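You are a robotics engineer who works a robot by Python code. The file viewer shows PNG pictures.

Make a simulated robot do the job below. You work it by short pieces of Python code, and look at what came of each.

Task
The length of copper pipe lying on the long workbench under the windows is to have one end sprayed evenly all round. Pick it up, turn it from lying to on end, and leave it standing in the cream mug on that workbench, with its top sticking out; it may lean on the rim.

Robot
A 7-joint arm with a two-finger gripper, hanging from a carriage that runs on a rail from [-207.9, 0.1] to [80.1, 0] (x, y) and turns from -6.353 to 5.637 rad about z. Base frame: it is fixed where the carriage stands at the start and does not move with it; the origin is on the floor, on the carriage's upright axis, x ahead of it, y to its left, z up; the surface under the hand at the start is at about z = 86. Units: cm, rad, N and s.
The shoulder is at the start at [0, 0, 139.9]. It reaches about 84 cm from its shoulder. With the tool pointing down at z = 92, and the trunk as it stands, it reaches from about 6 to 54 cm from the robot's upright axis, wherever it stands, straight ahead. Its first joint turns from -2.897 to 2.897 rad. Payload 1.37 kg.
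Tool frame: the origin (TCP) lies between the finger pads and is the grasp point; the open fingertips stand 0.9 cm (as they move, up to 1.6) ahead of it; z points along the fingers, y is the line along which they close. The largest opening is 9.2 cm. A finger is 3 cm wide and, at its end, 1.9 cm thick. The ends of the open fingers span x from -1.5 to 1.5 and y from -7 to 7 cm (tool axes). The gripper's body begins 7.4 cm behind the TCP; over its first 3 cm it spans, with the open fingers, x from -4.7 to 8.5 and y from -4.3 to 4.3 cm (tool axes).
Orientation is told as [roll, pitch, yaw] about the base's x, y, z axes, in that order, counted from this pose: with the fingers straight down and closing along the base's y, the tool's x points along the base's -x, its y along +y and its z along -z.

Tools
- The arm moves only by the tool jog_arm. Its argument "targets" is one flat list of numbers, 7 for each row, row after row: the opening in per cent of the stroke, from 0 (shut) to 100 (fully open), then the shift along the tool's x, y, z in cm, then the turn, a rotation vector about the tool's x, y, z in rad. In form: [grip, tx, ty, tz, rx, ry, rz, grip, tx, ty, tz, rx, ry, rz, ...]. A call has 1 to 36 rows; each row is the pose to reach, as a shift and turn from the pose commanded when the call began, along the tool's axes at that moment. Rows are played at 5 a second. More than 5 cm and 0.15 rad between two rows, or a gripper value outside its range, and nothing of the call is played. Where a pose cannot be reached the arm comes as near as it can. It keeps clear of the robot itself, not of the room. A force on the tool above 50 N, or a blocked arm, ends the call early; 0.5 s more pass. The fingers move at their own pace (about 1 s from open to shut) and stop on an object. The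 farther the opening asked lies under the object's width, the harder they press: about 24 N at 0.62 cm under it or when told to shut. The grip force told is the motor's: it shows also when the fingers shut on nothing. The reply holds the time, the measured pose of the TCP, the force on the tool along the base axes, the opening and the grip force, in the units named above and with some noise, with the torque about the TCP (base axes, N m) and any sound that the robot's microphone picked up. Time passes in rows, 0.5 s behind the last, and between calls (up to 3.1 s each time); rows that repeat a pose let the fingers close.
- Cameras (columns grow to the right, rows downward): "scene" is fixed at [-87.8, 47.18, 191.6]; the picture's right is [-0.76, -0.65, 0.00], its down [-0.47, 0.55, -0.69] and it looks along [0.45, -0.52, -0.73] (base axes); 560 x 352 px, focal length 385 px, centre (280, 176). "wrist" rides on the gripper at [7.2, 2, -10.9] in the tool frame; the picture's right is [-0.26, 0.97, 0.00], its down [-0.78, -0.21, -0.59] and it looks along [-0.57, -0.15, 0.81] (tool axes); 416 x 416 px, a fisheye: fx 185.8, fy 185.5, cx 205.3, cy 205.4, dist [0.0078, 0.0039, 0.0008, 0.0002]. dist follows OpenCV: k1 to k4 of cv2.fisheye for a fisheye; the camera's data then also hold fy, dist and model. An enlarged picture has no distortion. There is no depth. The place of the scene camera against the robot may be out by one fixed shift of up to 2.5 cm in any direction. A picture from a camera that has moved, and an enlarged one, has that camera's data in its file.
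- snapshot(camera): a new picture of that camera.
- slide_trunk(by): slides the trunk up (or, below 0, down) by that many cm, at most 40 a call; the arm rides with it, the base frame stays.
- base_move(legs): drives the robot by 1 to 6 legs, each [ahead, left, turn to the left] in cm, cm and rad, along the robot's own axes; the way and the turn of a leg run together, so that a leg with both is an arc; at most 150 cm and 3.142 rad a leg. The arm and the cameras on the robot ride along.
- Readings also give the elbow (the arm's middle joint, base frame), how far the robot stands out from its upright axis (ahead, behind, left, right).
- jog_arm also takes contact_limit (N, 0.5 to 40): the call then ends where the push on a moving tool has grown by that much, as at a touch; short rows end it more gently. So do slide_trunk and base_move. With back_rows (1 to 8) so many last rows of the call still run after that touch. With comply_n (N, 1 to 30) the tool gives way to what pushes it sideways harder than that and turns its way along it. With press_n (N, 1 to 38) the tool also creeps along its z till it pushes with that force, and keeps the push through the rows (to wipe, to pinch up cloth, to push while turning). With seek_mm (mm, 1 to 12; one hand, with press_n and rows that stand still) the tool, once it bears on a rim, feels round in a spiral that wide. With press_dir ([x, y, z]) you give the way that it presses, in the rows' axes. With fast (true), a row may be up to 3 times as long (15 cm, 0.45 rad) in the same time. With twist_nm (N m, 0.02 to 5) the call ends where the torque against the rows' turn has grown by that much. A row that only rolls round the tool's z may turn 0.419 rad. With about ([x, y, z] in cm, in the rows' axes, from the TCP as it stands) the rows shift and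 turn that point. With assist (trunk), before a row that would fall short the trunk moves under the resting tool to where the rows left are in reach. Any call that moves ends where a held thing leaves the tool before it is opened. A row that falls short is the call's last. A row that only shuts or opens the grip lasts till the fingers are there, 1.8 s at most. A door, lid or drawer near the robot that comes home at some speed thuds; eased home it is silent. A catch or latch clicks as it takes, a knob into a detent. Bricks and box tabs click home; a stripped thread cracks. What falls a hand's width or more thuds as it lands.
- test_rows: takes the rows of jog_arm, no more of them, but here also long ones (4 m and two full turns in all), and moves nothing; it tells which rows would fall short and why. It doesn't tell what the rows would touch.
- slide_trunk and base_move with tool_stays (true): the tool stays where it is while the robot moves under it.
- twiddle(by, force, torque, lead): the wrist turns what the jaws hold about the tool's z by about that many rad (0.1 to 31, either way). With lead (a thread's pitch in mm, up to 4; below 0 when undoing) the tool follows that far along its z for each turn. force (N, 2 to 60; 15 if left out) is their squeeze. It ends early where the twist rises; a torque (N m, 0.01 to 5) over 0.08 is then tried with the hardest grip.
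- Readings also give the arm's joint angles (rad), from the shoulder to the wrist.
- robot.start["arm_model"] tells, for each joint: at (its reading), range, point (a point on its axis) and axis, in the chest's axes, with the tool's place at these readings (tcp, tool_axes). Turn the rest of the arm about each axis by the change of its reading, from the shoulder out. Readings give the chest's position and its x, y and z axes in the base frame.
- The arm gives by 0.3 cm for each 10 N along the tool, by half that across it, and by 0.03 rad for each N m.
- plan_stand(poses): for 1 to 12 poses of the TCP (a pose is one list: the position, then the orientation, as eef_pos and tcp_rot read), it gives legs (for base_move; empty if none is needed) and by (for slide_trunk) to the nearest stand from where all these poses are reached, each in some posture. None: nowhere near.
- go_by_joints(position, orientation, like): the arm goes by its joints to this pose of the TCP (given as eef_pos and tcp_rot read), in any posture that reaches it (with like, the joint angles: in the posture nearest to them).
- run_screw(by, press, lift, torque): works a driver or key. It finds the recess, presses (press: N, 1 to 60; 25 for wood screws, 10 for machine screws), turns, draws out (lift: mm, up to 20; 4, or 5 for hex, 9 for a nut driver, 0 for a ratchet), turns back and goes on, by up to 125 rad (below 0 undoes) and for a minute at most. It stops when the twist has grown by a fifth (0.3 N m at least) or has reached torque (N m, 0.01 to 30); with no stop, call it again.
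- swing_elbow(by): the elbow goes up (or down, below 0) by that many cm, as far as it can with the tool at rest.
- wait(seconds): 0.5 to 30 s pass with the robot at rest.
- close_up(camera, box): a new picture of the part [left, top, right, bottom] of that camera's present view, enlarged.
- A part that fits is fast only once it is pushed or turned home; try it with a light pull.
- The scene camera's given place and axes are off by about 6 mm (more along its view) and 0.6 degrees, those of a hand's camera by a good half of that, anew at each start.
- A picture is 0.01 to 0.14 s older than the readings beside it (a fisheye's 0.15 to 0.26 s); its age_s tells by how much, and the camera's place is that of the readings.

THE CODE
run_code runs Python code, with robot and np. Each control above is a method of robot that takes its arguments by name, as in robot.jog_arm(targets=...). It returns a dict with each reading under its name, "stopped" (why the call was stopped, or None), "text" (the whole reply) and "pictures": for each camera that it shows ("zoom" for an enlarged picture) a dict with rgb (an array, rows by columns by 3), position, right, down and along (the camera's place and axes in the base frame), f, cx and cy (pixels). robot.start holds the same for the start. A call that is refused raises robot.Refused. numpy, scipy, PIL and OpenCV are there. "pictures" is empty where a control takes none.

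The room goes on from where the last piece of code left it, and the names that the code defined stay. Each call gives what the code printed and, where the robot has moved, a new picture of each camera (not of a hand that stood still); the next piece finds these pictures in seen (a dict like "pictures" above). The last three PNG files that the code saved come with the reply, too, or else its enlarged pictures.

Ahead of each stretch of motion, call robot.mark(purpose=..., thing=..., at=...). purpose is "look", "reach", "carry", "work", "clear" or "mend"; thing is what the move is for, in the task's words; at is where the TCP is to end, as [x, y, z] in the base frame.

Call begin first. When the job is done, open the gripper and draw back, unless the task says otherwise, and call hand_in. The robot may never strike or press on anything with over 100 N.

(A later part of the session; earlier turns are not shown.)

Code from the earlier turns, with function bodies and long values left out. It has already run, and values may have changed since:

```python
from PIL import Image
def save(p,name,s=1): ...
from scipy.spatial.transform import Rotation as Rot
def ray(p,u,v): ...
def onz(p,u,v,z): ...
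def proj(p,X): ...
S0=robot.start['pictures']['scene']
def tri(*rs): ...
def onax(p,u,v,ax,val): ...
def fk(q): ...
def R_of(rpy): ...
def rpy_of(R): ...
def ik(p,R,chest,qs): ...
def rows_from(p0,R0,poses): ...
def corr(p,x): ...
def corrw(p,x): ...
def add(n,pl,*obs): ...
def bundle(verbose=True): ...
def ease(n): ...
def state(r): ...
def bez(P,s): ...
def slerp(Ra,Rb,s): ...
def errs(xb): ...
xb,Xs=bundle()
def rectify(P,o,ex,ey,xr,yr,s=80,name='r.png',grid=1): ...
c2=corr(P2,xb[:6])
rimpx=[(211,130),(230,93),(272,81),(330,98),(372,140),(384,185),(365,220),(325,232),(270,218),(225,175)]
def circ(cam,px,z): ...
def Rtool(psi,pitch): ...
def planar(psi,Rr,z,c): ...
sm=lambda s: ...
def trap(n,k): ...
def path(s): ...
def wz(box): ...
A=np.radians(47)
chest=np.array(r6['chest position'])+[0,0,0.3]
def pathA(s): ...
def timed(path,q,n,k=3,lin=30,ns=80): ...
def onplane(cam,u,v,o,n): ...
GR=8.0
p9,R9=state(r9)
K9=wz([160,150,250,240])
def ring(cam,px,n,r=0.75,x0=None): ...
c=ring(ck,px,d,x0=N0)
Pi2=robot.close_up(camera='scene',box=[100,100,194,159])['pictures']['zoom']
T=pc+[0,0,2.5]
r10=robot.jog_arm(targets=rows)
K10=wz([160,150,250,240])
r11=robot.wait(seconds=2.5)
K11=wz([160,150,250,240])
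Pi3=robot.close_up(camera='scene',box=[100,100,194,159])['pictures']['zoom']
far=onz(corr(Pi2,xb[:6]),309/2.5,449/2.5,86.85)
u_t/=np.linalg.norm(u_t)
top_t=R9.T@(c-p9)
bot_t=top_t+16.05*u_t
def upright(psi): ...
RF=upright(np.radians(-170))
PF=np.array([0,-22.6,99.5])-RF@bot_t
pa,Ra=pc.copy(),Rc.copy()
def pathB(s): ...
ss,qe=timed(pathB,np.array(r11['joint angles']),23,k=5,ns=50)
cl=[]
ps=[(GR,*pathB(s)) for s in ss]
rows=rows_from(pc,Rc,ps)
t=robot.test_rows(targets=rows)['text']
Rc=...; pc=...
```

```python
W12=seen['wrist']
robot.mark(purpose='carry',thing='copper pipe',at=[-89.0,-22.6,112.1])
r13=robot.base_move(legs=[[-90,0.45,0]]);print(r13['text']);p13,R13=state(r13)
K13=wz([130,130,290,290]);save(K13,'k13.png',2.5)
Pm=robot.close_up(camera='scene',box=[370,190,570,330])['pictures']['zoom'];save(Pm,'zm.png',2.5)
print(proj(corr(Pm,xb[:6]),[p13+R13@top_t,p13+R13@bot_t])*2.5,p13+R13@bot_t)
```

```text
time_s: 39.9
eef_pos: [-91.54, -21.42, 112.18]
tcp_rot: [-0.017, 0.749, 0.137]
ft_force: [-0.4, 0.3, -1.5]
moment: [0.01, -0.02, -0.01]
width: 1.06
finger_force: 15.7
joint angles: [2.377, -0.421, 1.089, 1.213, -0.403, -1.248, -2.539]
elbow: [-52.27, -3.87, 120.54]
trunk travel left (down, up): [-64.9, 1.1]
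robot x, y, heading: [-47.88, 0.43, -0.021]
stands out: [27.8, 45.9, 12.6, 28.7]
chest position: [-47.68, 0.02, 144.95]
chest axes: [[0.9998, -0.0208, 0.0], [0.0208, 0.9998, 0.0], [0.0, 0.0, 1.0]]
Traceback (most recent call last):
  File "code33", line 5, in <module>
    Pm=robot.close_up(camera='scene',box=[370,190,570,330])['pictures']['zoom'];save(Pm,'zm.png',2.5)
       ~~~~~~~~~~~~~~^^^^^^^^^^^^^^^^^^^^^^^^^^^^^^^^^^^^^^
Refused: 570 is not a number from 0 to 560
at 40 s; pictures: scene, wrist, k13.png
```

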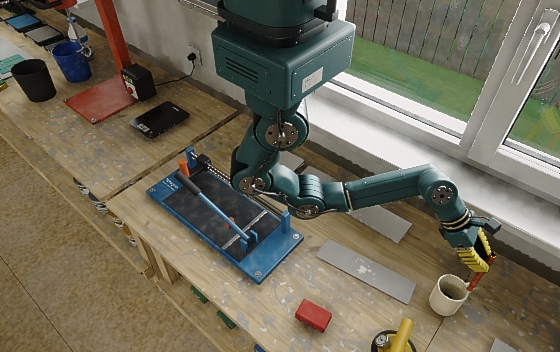

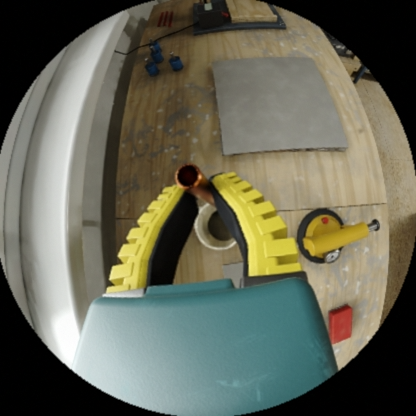

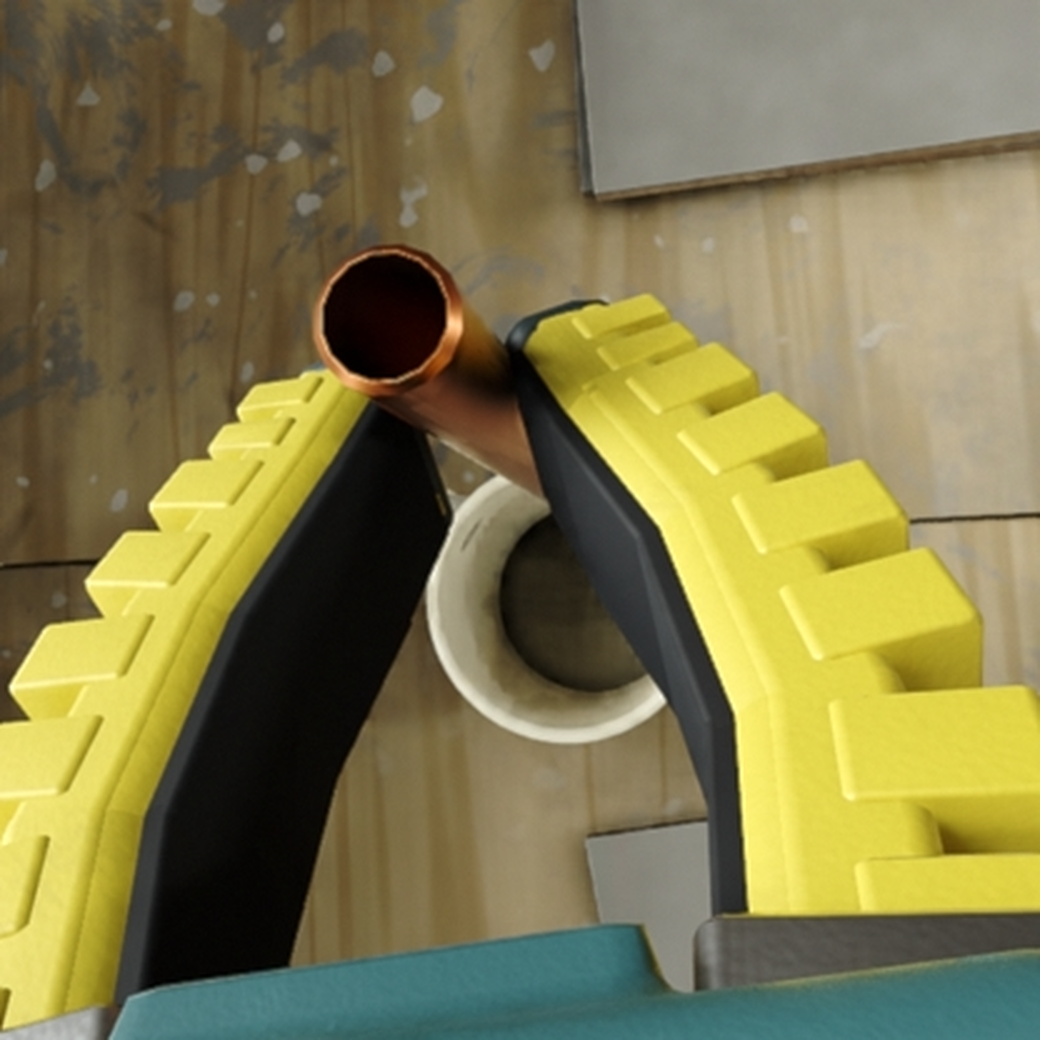

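```python
Pm=robot.close_up(camera='scene',box=[380,215,550,322])['pictures']['zoom'];save(Pm,'zm.png',3)
cm=corr(Pm,xb[:6]);ck=corrw(K13,xb[6:12])
print(proj(cm,[p13+R13@top_t,p13+R13@bot_t])*3,p13+R13@top_t,p13+R13@bot_t)
wrim=np.array([(495,476),(460,505),(435,555),(427,600),(436,650),(470,703),(520,735),(570,743),(625,731),(663,707)])/2.5
wfl=np.array([(548,515),(515,547),(500,597),(513,648),(550,682),(592,691),(640,677)])/2.5
for z in (95,95.6,96.2): print(z,circ(ck,wrim,z),circ(c2,rimpx,z))
for z in (86.6,87): print(z,circ(ck,wfl,z))
print(ck['position'])
```

```text
[[1086.484  393.16 ]
 [ 849.491  727.599]] [-92.619 -21.64  115.56 ] [-92.609 -21.65   99.51 ]
95 [-89.87  -22.582   4.085] [-90.039 -22.976   4.   ]
95.6 [-89.87  -22.512   4.004] [-90.026 -22.548   3.975]
96.2 [-89.869 -22.442   3.922] [-90.013 -22.121   3.95 ]
86.6 [-89.841 -22.65    3.366]
87 [-89.841 -22.613   3.331]
[-89.851 -19.064 125.13 ]
at 40 s; pictures: zm.png
```

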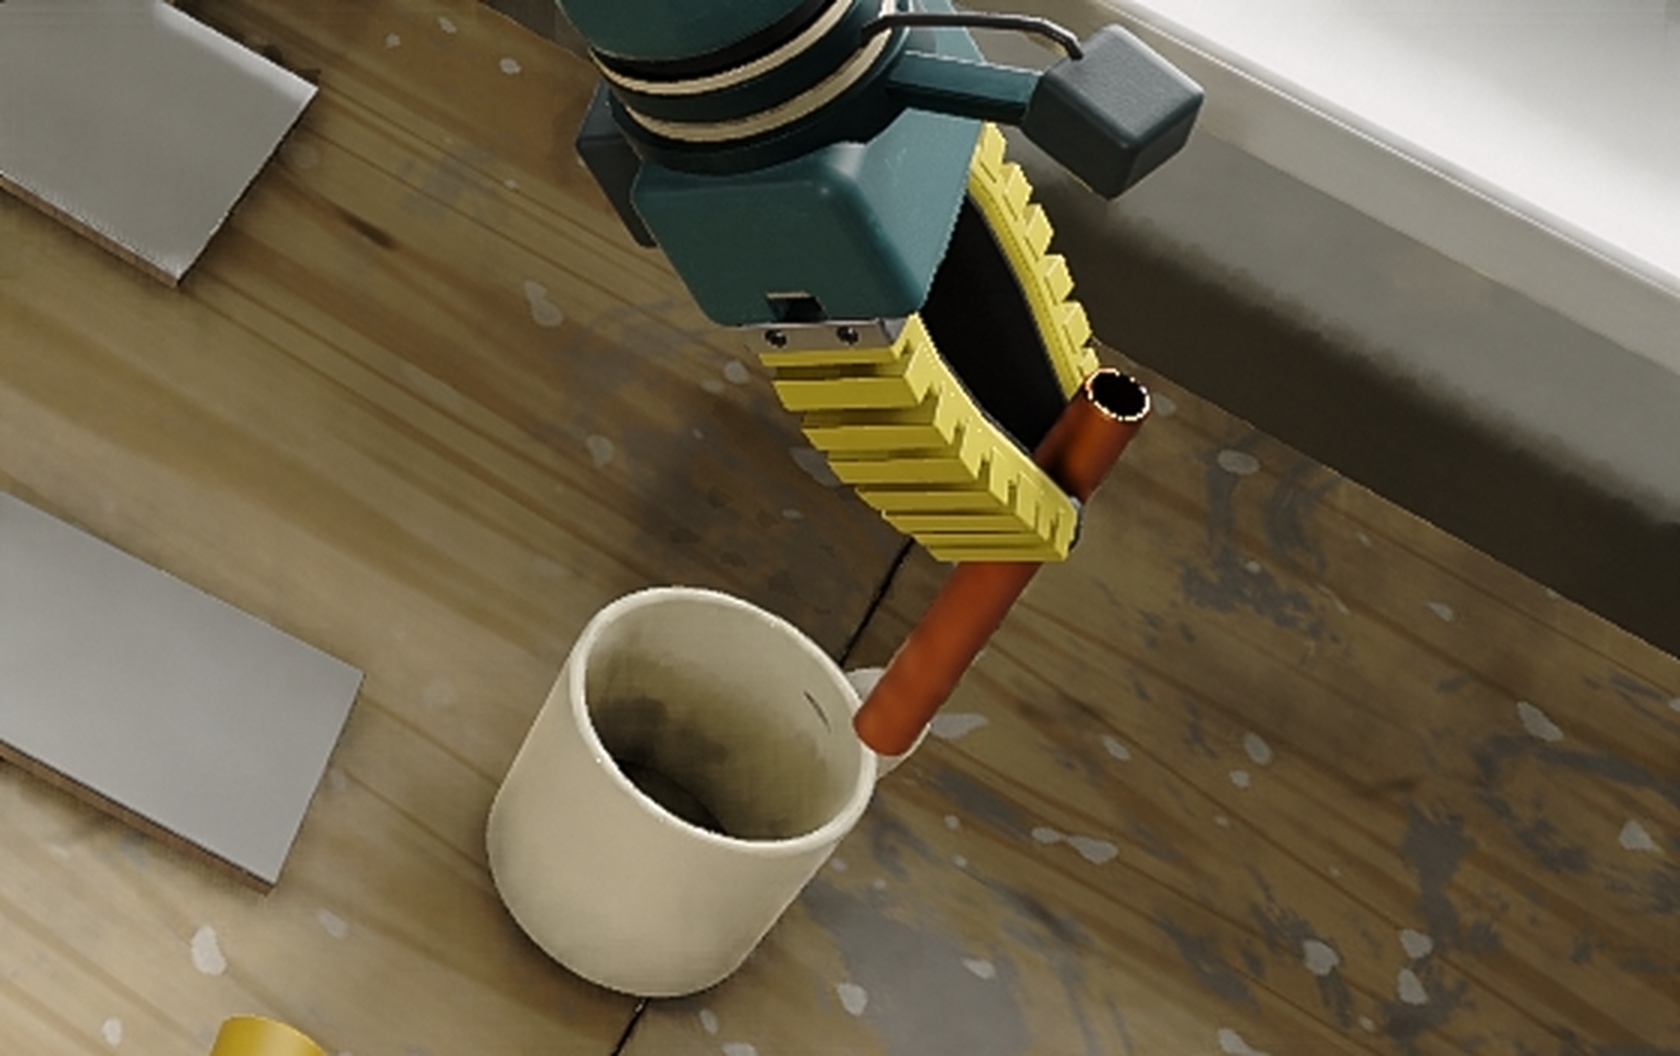

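```python
Rc=Rot.from_rotvec([0,0,-0.026]).as_matrix()@RF;pc=p13.copy()
dl=np.array([2.95,-0.8,0]);T=pc+dl+[0,0,88.3-99.5]
ps=[(GR,bez([pc,pc+dl*0.9+[0,0,-0.8],pc+dl+[0,0,-2.0],pc+dl+[0,0,-5],T],s),Rc) for s in trap(13,4)]
print(np.array([p+Rc@bot_t for g,p,R in ps]))
rows=rows_from(pc,Rc,ps)
t=robot.test_rows(targets=rows)['text'];print(t)
if 'every row' in t:
    robot.mark(purpose='carry',thing='copper pipe into the cream mug',at=[float(x) for x in T-[0,0,1.4]])
    r14=robot.jog_arm(targets=rows);print(r14['text']);pc=T
    if not r14['stopped']:
        rows=rows_from(pc,Rc,[(GR,pc-[0,0,z],Rc) for z in (0.3,0.55,0.75,0.92,1.08,1.24,1.4,1.55,1.7,1.85,2.0,2.15,2.3)])
        r15=robot.jog_arm(targets=rows,contact_limit=2.5);print(r15['text']);p15,R15=state(r15);print(p15+R15@bot_t,R15@u_t)
    K15=wz([130,130,290,290]);save(K15,'k13.png',2.5)
    Pn=robot.close_up(camera='scene',box=[380,215,550,322])['pictures']['zoom'];save(Pn,'zm.png',3)
```

```text
[[-92.36  -21.712  99.429]
 [-91.896 -21.838  99.254]
 [-91.315 -21.995  98.957]
 [-90.725 -22.155  98.473]
 [-90.307 -22.269  97.856]
 [-90.025 -22.345  97.074]
 [-89.847 -22.393  96.093]
 [-89.744 -22.421  94.878]
 [-89.692 -22.435  93.398]
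 [-89.672 -22.441  91.617]
 [-89.667 -22.442  90.065]
 [-89.667 -22.442  88.918]
 [-89.667 -22.442  88.31 ]]
every row is in reach
time_s: 42.9
eef_pos: [-88.62, -22.28, 101.05]
tcp_rot: [-0.018, 0.747, 0.136]
ft_force: [-0.4, 0.2, -0.5]
moment: [0.01, -0.02, 0.02]
width: 1.06
finger_force: 15.6
joint angles: [2.304, -0.442, 0.878, 1.122, -0.518, -0.988, -2.307]
elbow: [-49.78, -2.06, 118.4]
joints allow a turn about the tool's z of: [5.236, -0.698]
trunk travel left (down, up): [-64.9, 1.1]
robot x, y, heading: [-47.86, 0.44, -0.021]
stands out: [27.8, 42.9, 13.0, 29.0]
chest position: [-47.66, 0.03, 144.95]
chest axes: [[0.9998, -0.0209, 0.0], [0.0209, 0.9998, 0.0], [0.0, 0.0, 1.0]]
time_s: 45.9
eef_pos: [-88.67, -22.43, 99.31]
tcp_rot: [-0.017, 0.748, 0.139]
ft_force: [0.2, -0.5, 0.9]
moment: [-0.04, 0.0, 0.0]
width: 1.06
finger_force: 15.7
joint angles: [2.307, -0.415, 0.836, 1.082, -0.536, -0.941, -2.278]
elbow: [-49.99, -2.29, 117.87]
joints allow a turn about the tool's z of: [5.236, -0.698]
trunk travel left (down, up): [-64.9, 1.1]
robot x, y, heading: [-47.86, 0.44, -0.021]
stands out: [27.8, 43.0, 12.7, 28.9]
chest position: [-47.66, 0.02, 144.95]
chest axes: [[0.9998, -0.0209, 0.0], [0.0209, 0.9998, 0.0], [0.0, 0.0, 1.0]]
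stopped in row 12: the force on the tool changed by as much as was asked; the commanded pose now lies on the row's line, as far along as the tool got
[-89.726 -22.66   86.639] [ 0.002 -0.    -1.   ]
at 46 s; pictures: scene, wrist, k13.png, zm.png
```

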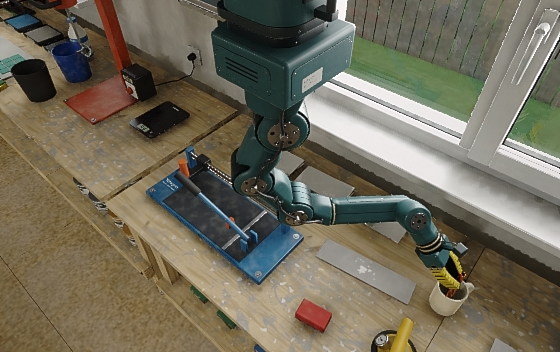

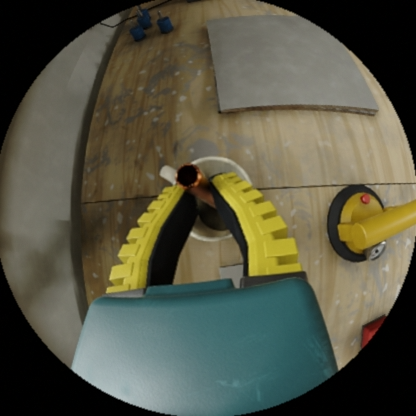

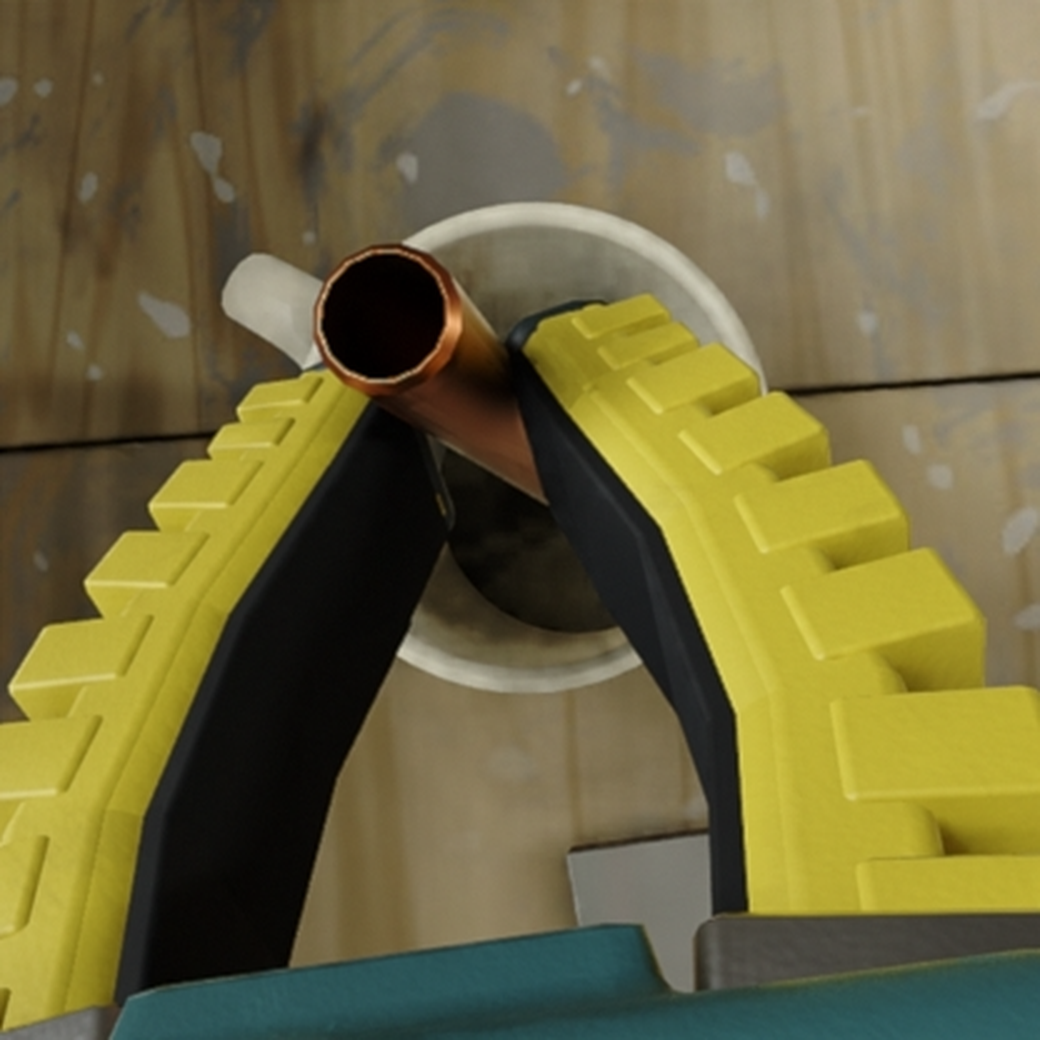

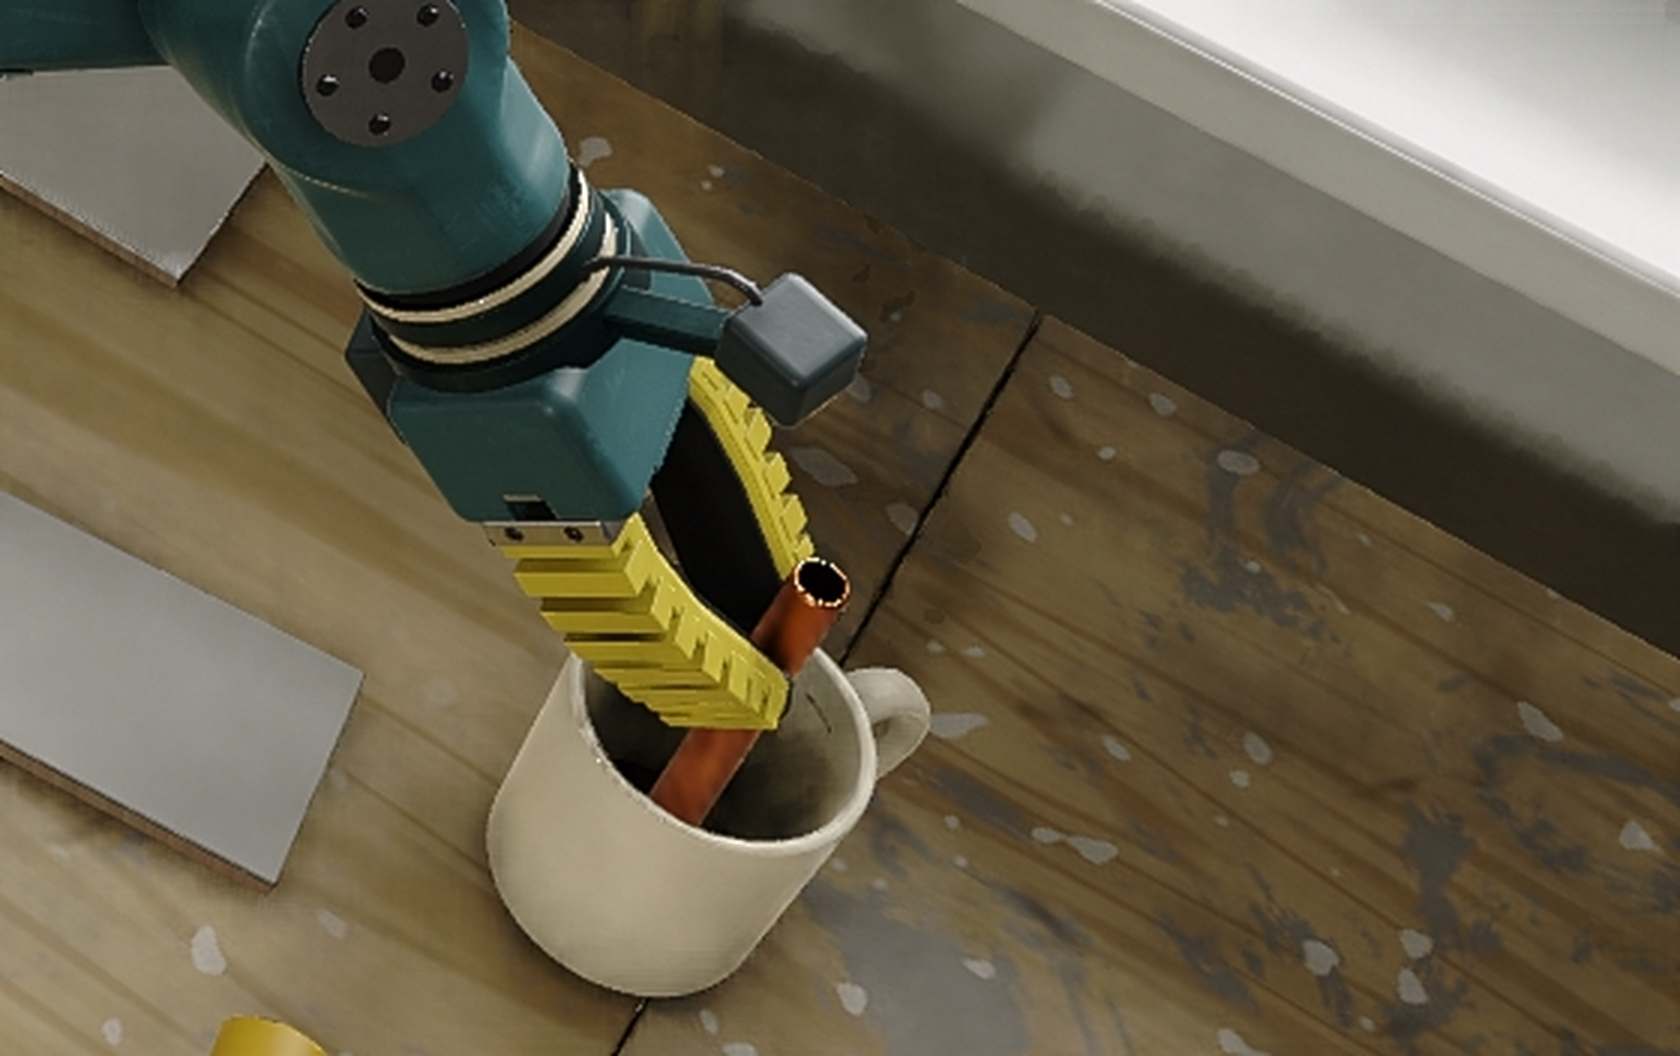

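```python
rows=[]
for g in (13,17,22,30,42,55): rows+=[g,0,0,0,0,0,0]
for i,s in enumerate(trap(10,4)): rows+=[min(100,66+11*i),float(2*s),0,float(-15*s),0,0,0]
t=robot.test_rows(targets=rows)['text'];print(t)
if 'every row' in t:
    robot.mark(purpose='clear',thing='copper pipe',at=[float(x) for x in p15+R15@[2,0,-15]])
    r16=robot.jog_arm(targets=rows);print(r16['text'])
    K16=wz([110,40,290,220]);save(K16,'k13.png',2.5)
    Po=robot.close_up(camera='scene',box=[380,215,550,322])['pictures']['zoom'];save(Po,'zm.png',3)
```

```text
every row is in reach
time_s: 49.6
eef_pos: [-79.9, -20.83, 111.57]
tcp_rot: [-0.02, 0.748, 0.138]
ft_force: [-0.3, 0.1, -0.8]
moment: [0.02, -0.02, 0.0]
width: 9.21
finger_force: 0.1
joint angles: [2.1, -0.806, 1.101, 1.553, -0.557, -1.339, -2.278]
elbow: [-45.89, 3.02, 120.23]
joints allow a turn about the tool's z of: [5.236, -0.698]
trunk travel left (down, up): [-64.9, 1.1]
robot x, y, heading: [-47.86, 0.44, -0.021]
stands out: [27.8, 34.7, 18.1, 28.7]
chest position: [-47.66, 0.03, 144.95]
chest axes: [[0.9998, -0.0209, 0.0], [0.0209, 0.9998, 0.0], [0.0, 0.0, 1.0]]
at 50 s; pictures: scene, wrist, k13.png, zm.png
```

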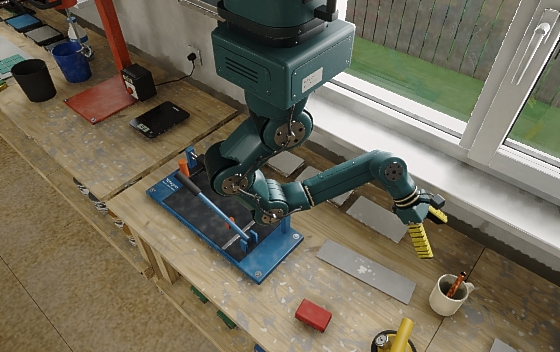

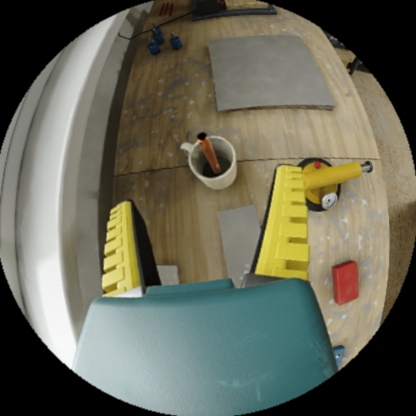

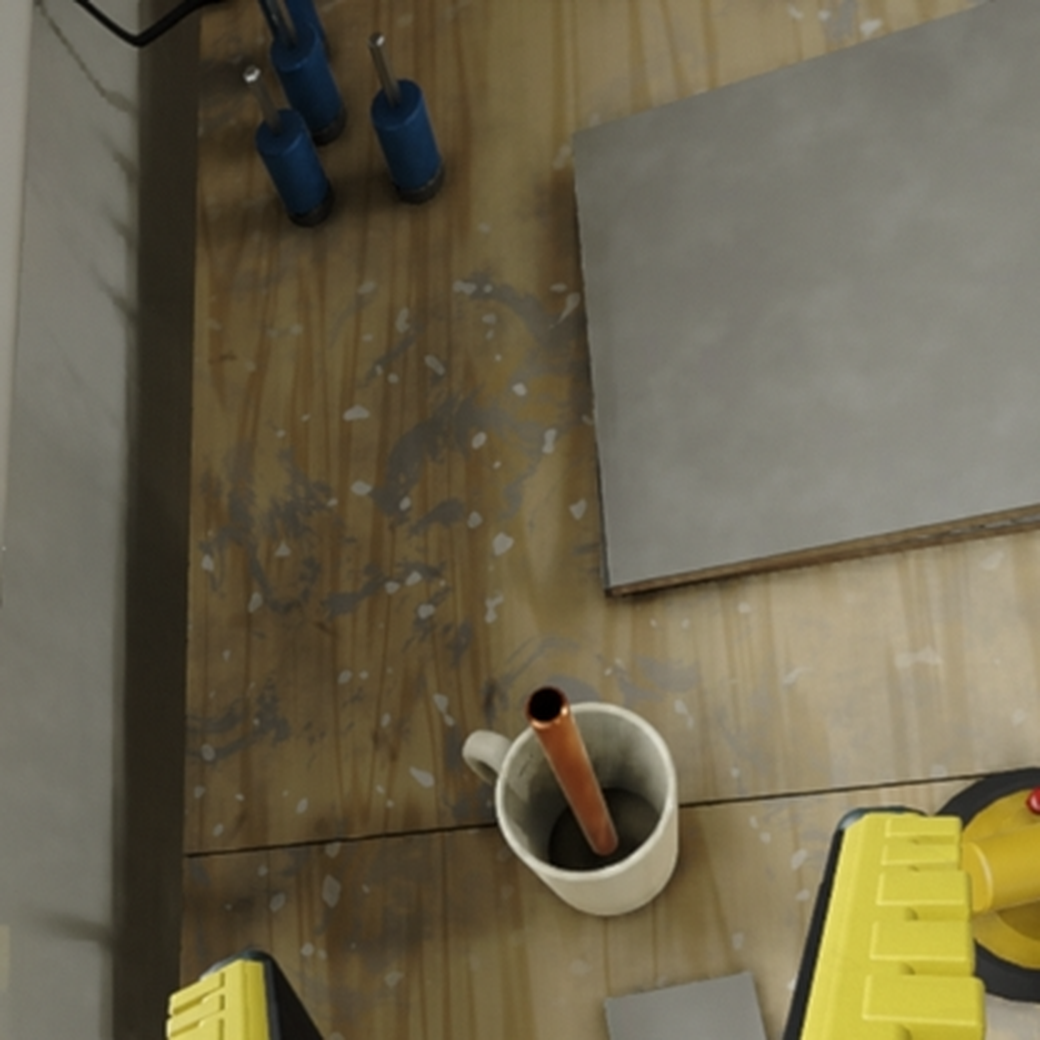

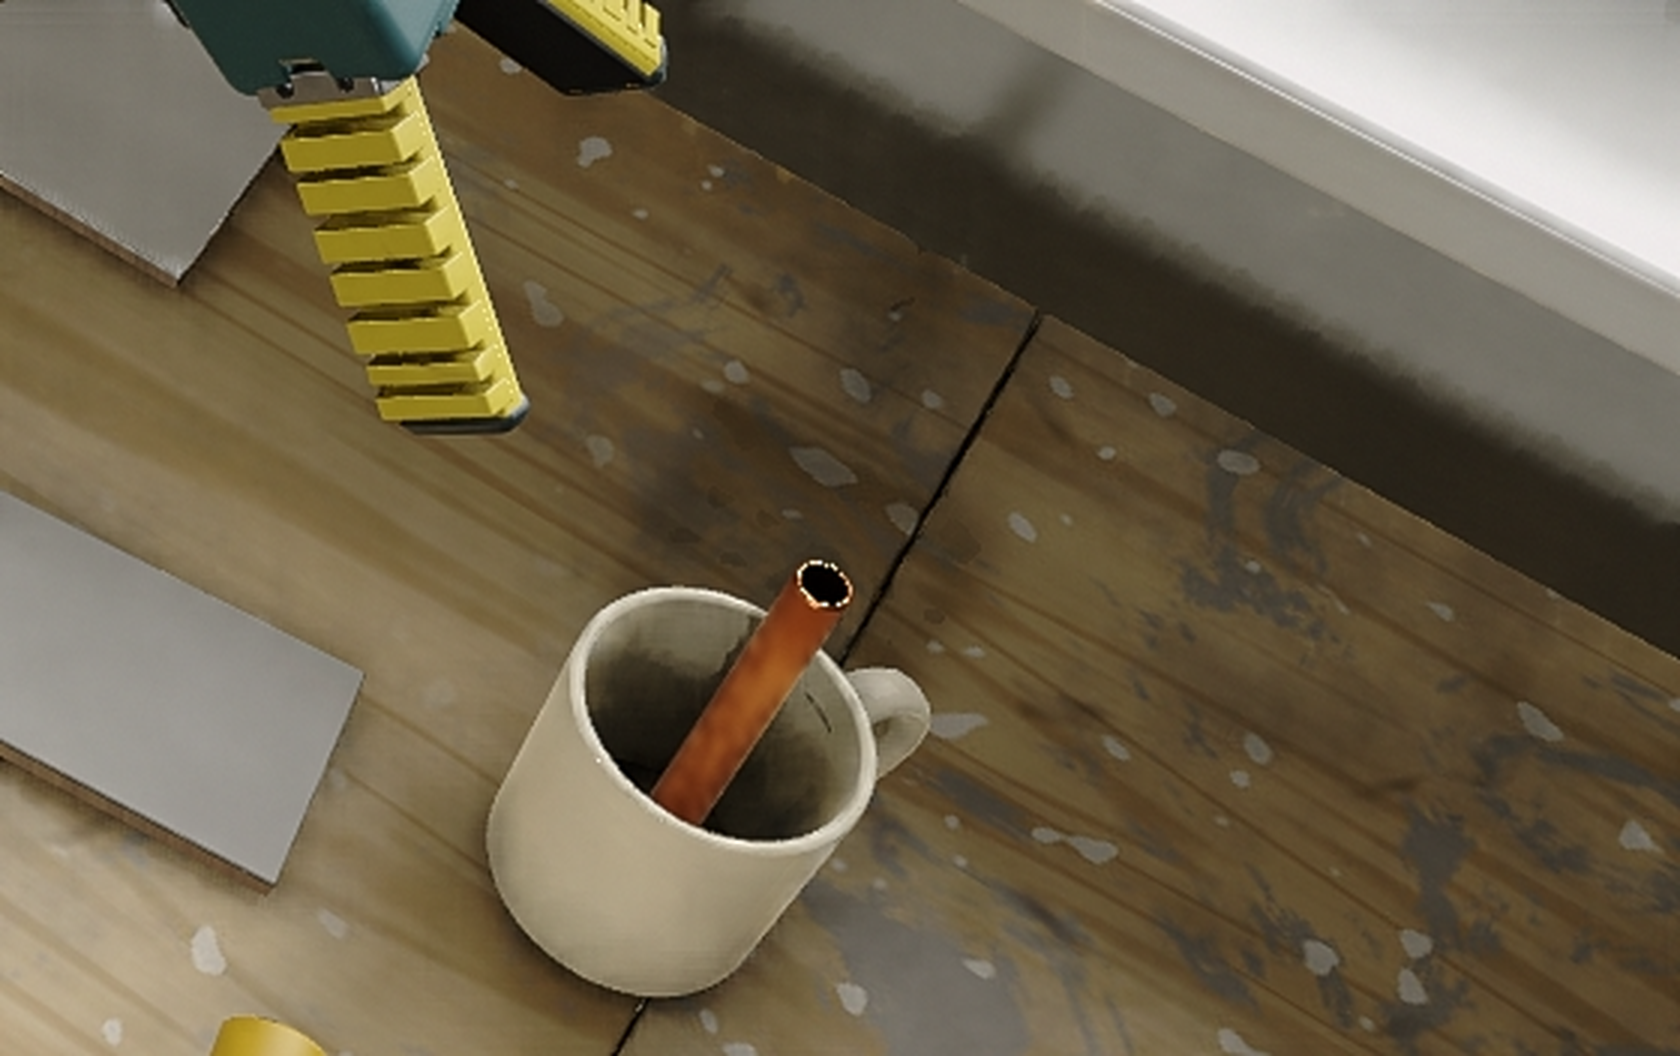

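```python
Sn=robot.snapshot(camera='scene')['pictures']['scene']
Image.fromarray(np.vstack([np.asarray(S0['rgb']),np.asarray(Sn['rgb'])]).astype(np.uint8)).resize((1120,1408),Image.LANCZOS).save('cmp.png')
save(wz([130,0,200,70]),'far.png',2)
co=corr(Po,xb[:6]);ck=corrw(K16,xb[6:12])
print(tri(ray(co,825/3,585/3),ray(ck,547/2.5,706/2.5)),onz(ck,604/2.5,842/2.5,86.65))
```

```text
(array([-90.176, -22.783, 102.403]), [0.28, 0.28]) [-89.857 -22.623  86.65 ]
at 50 s; pictures: cmp.png, far.png
```

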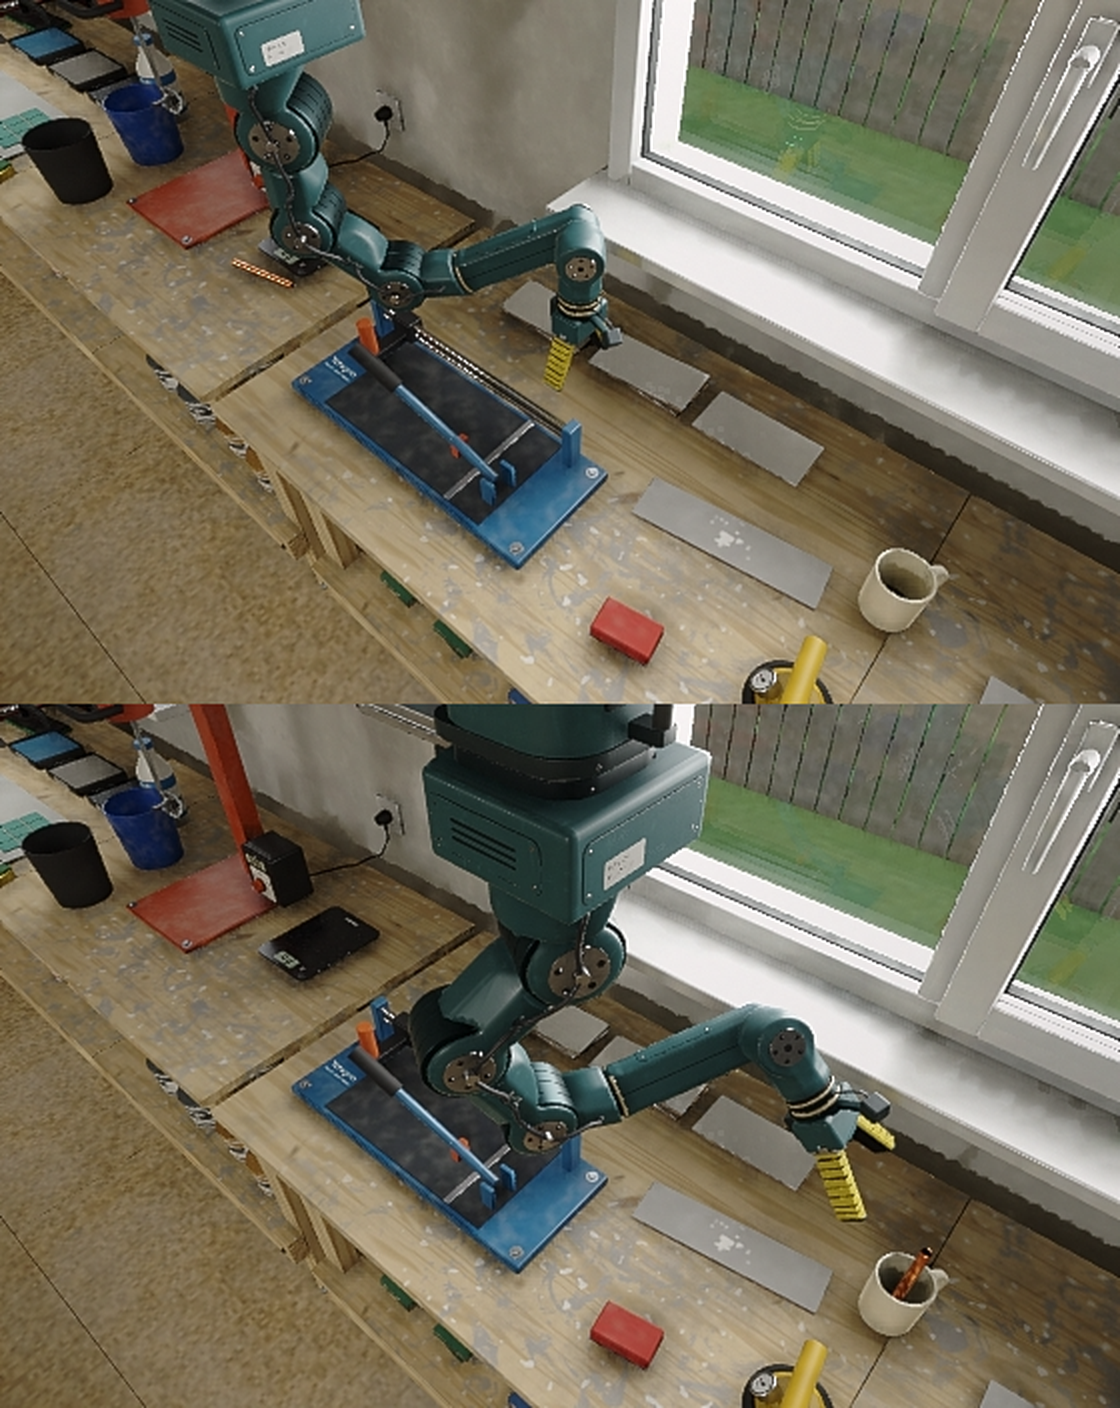

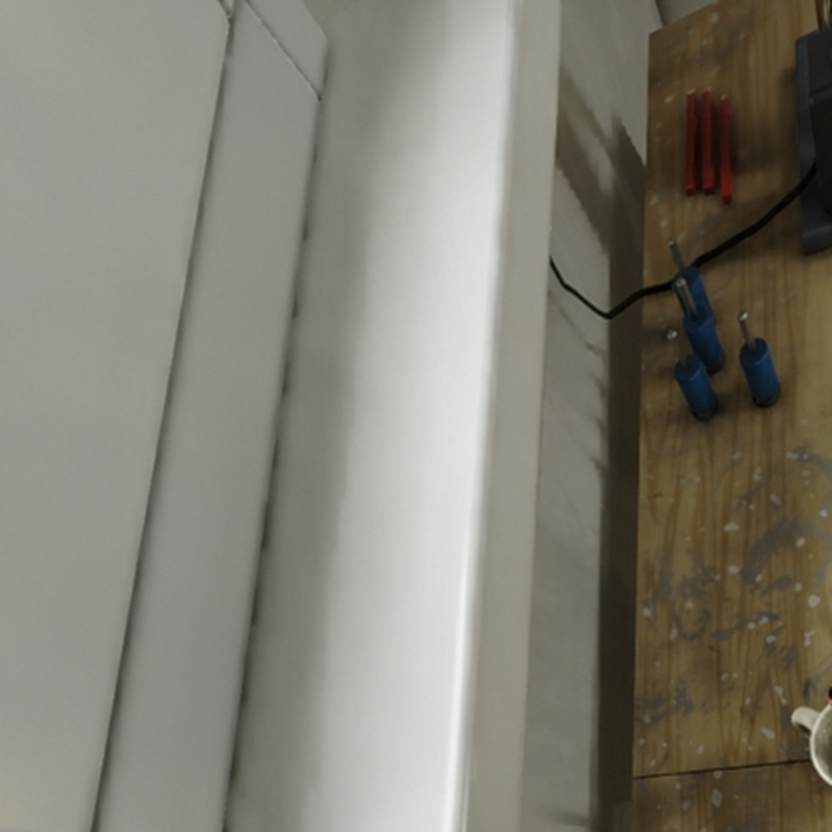

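Request:
hand_in()

```text
Handed in.
```

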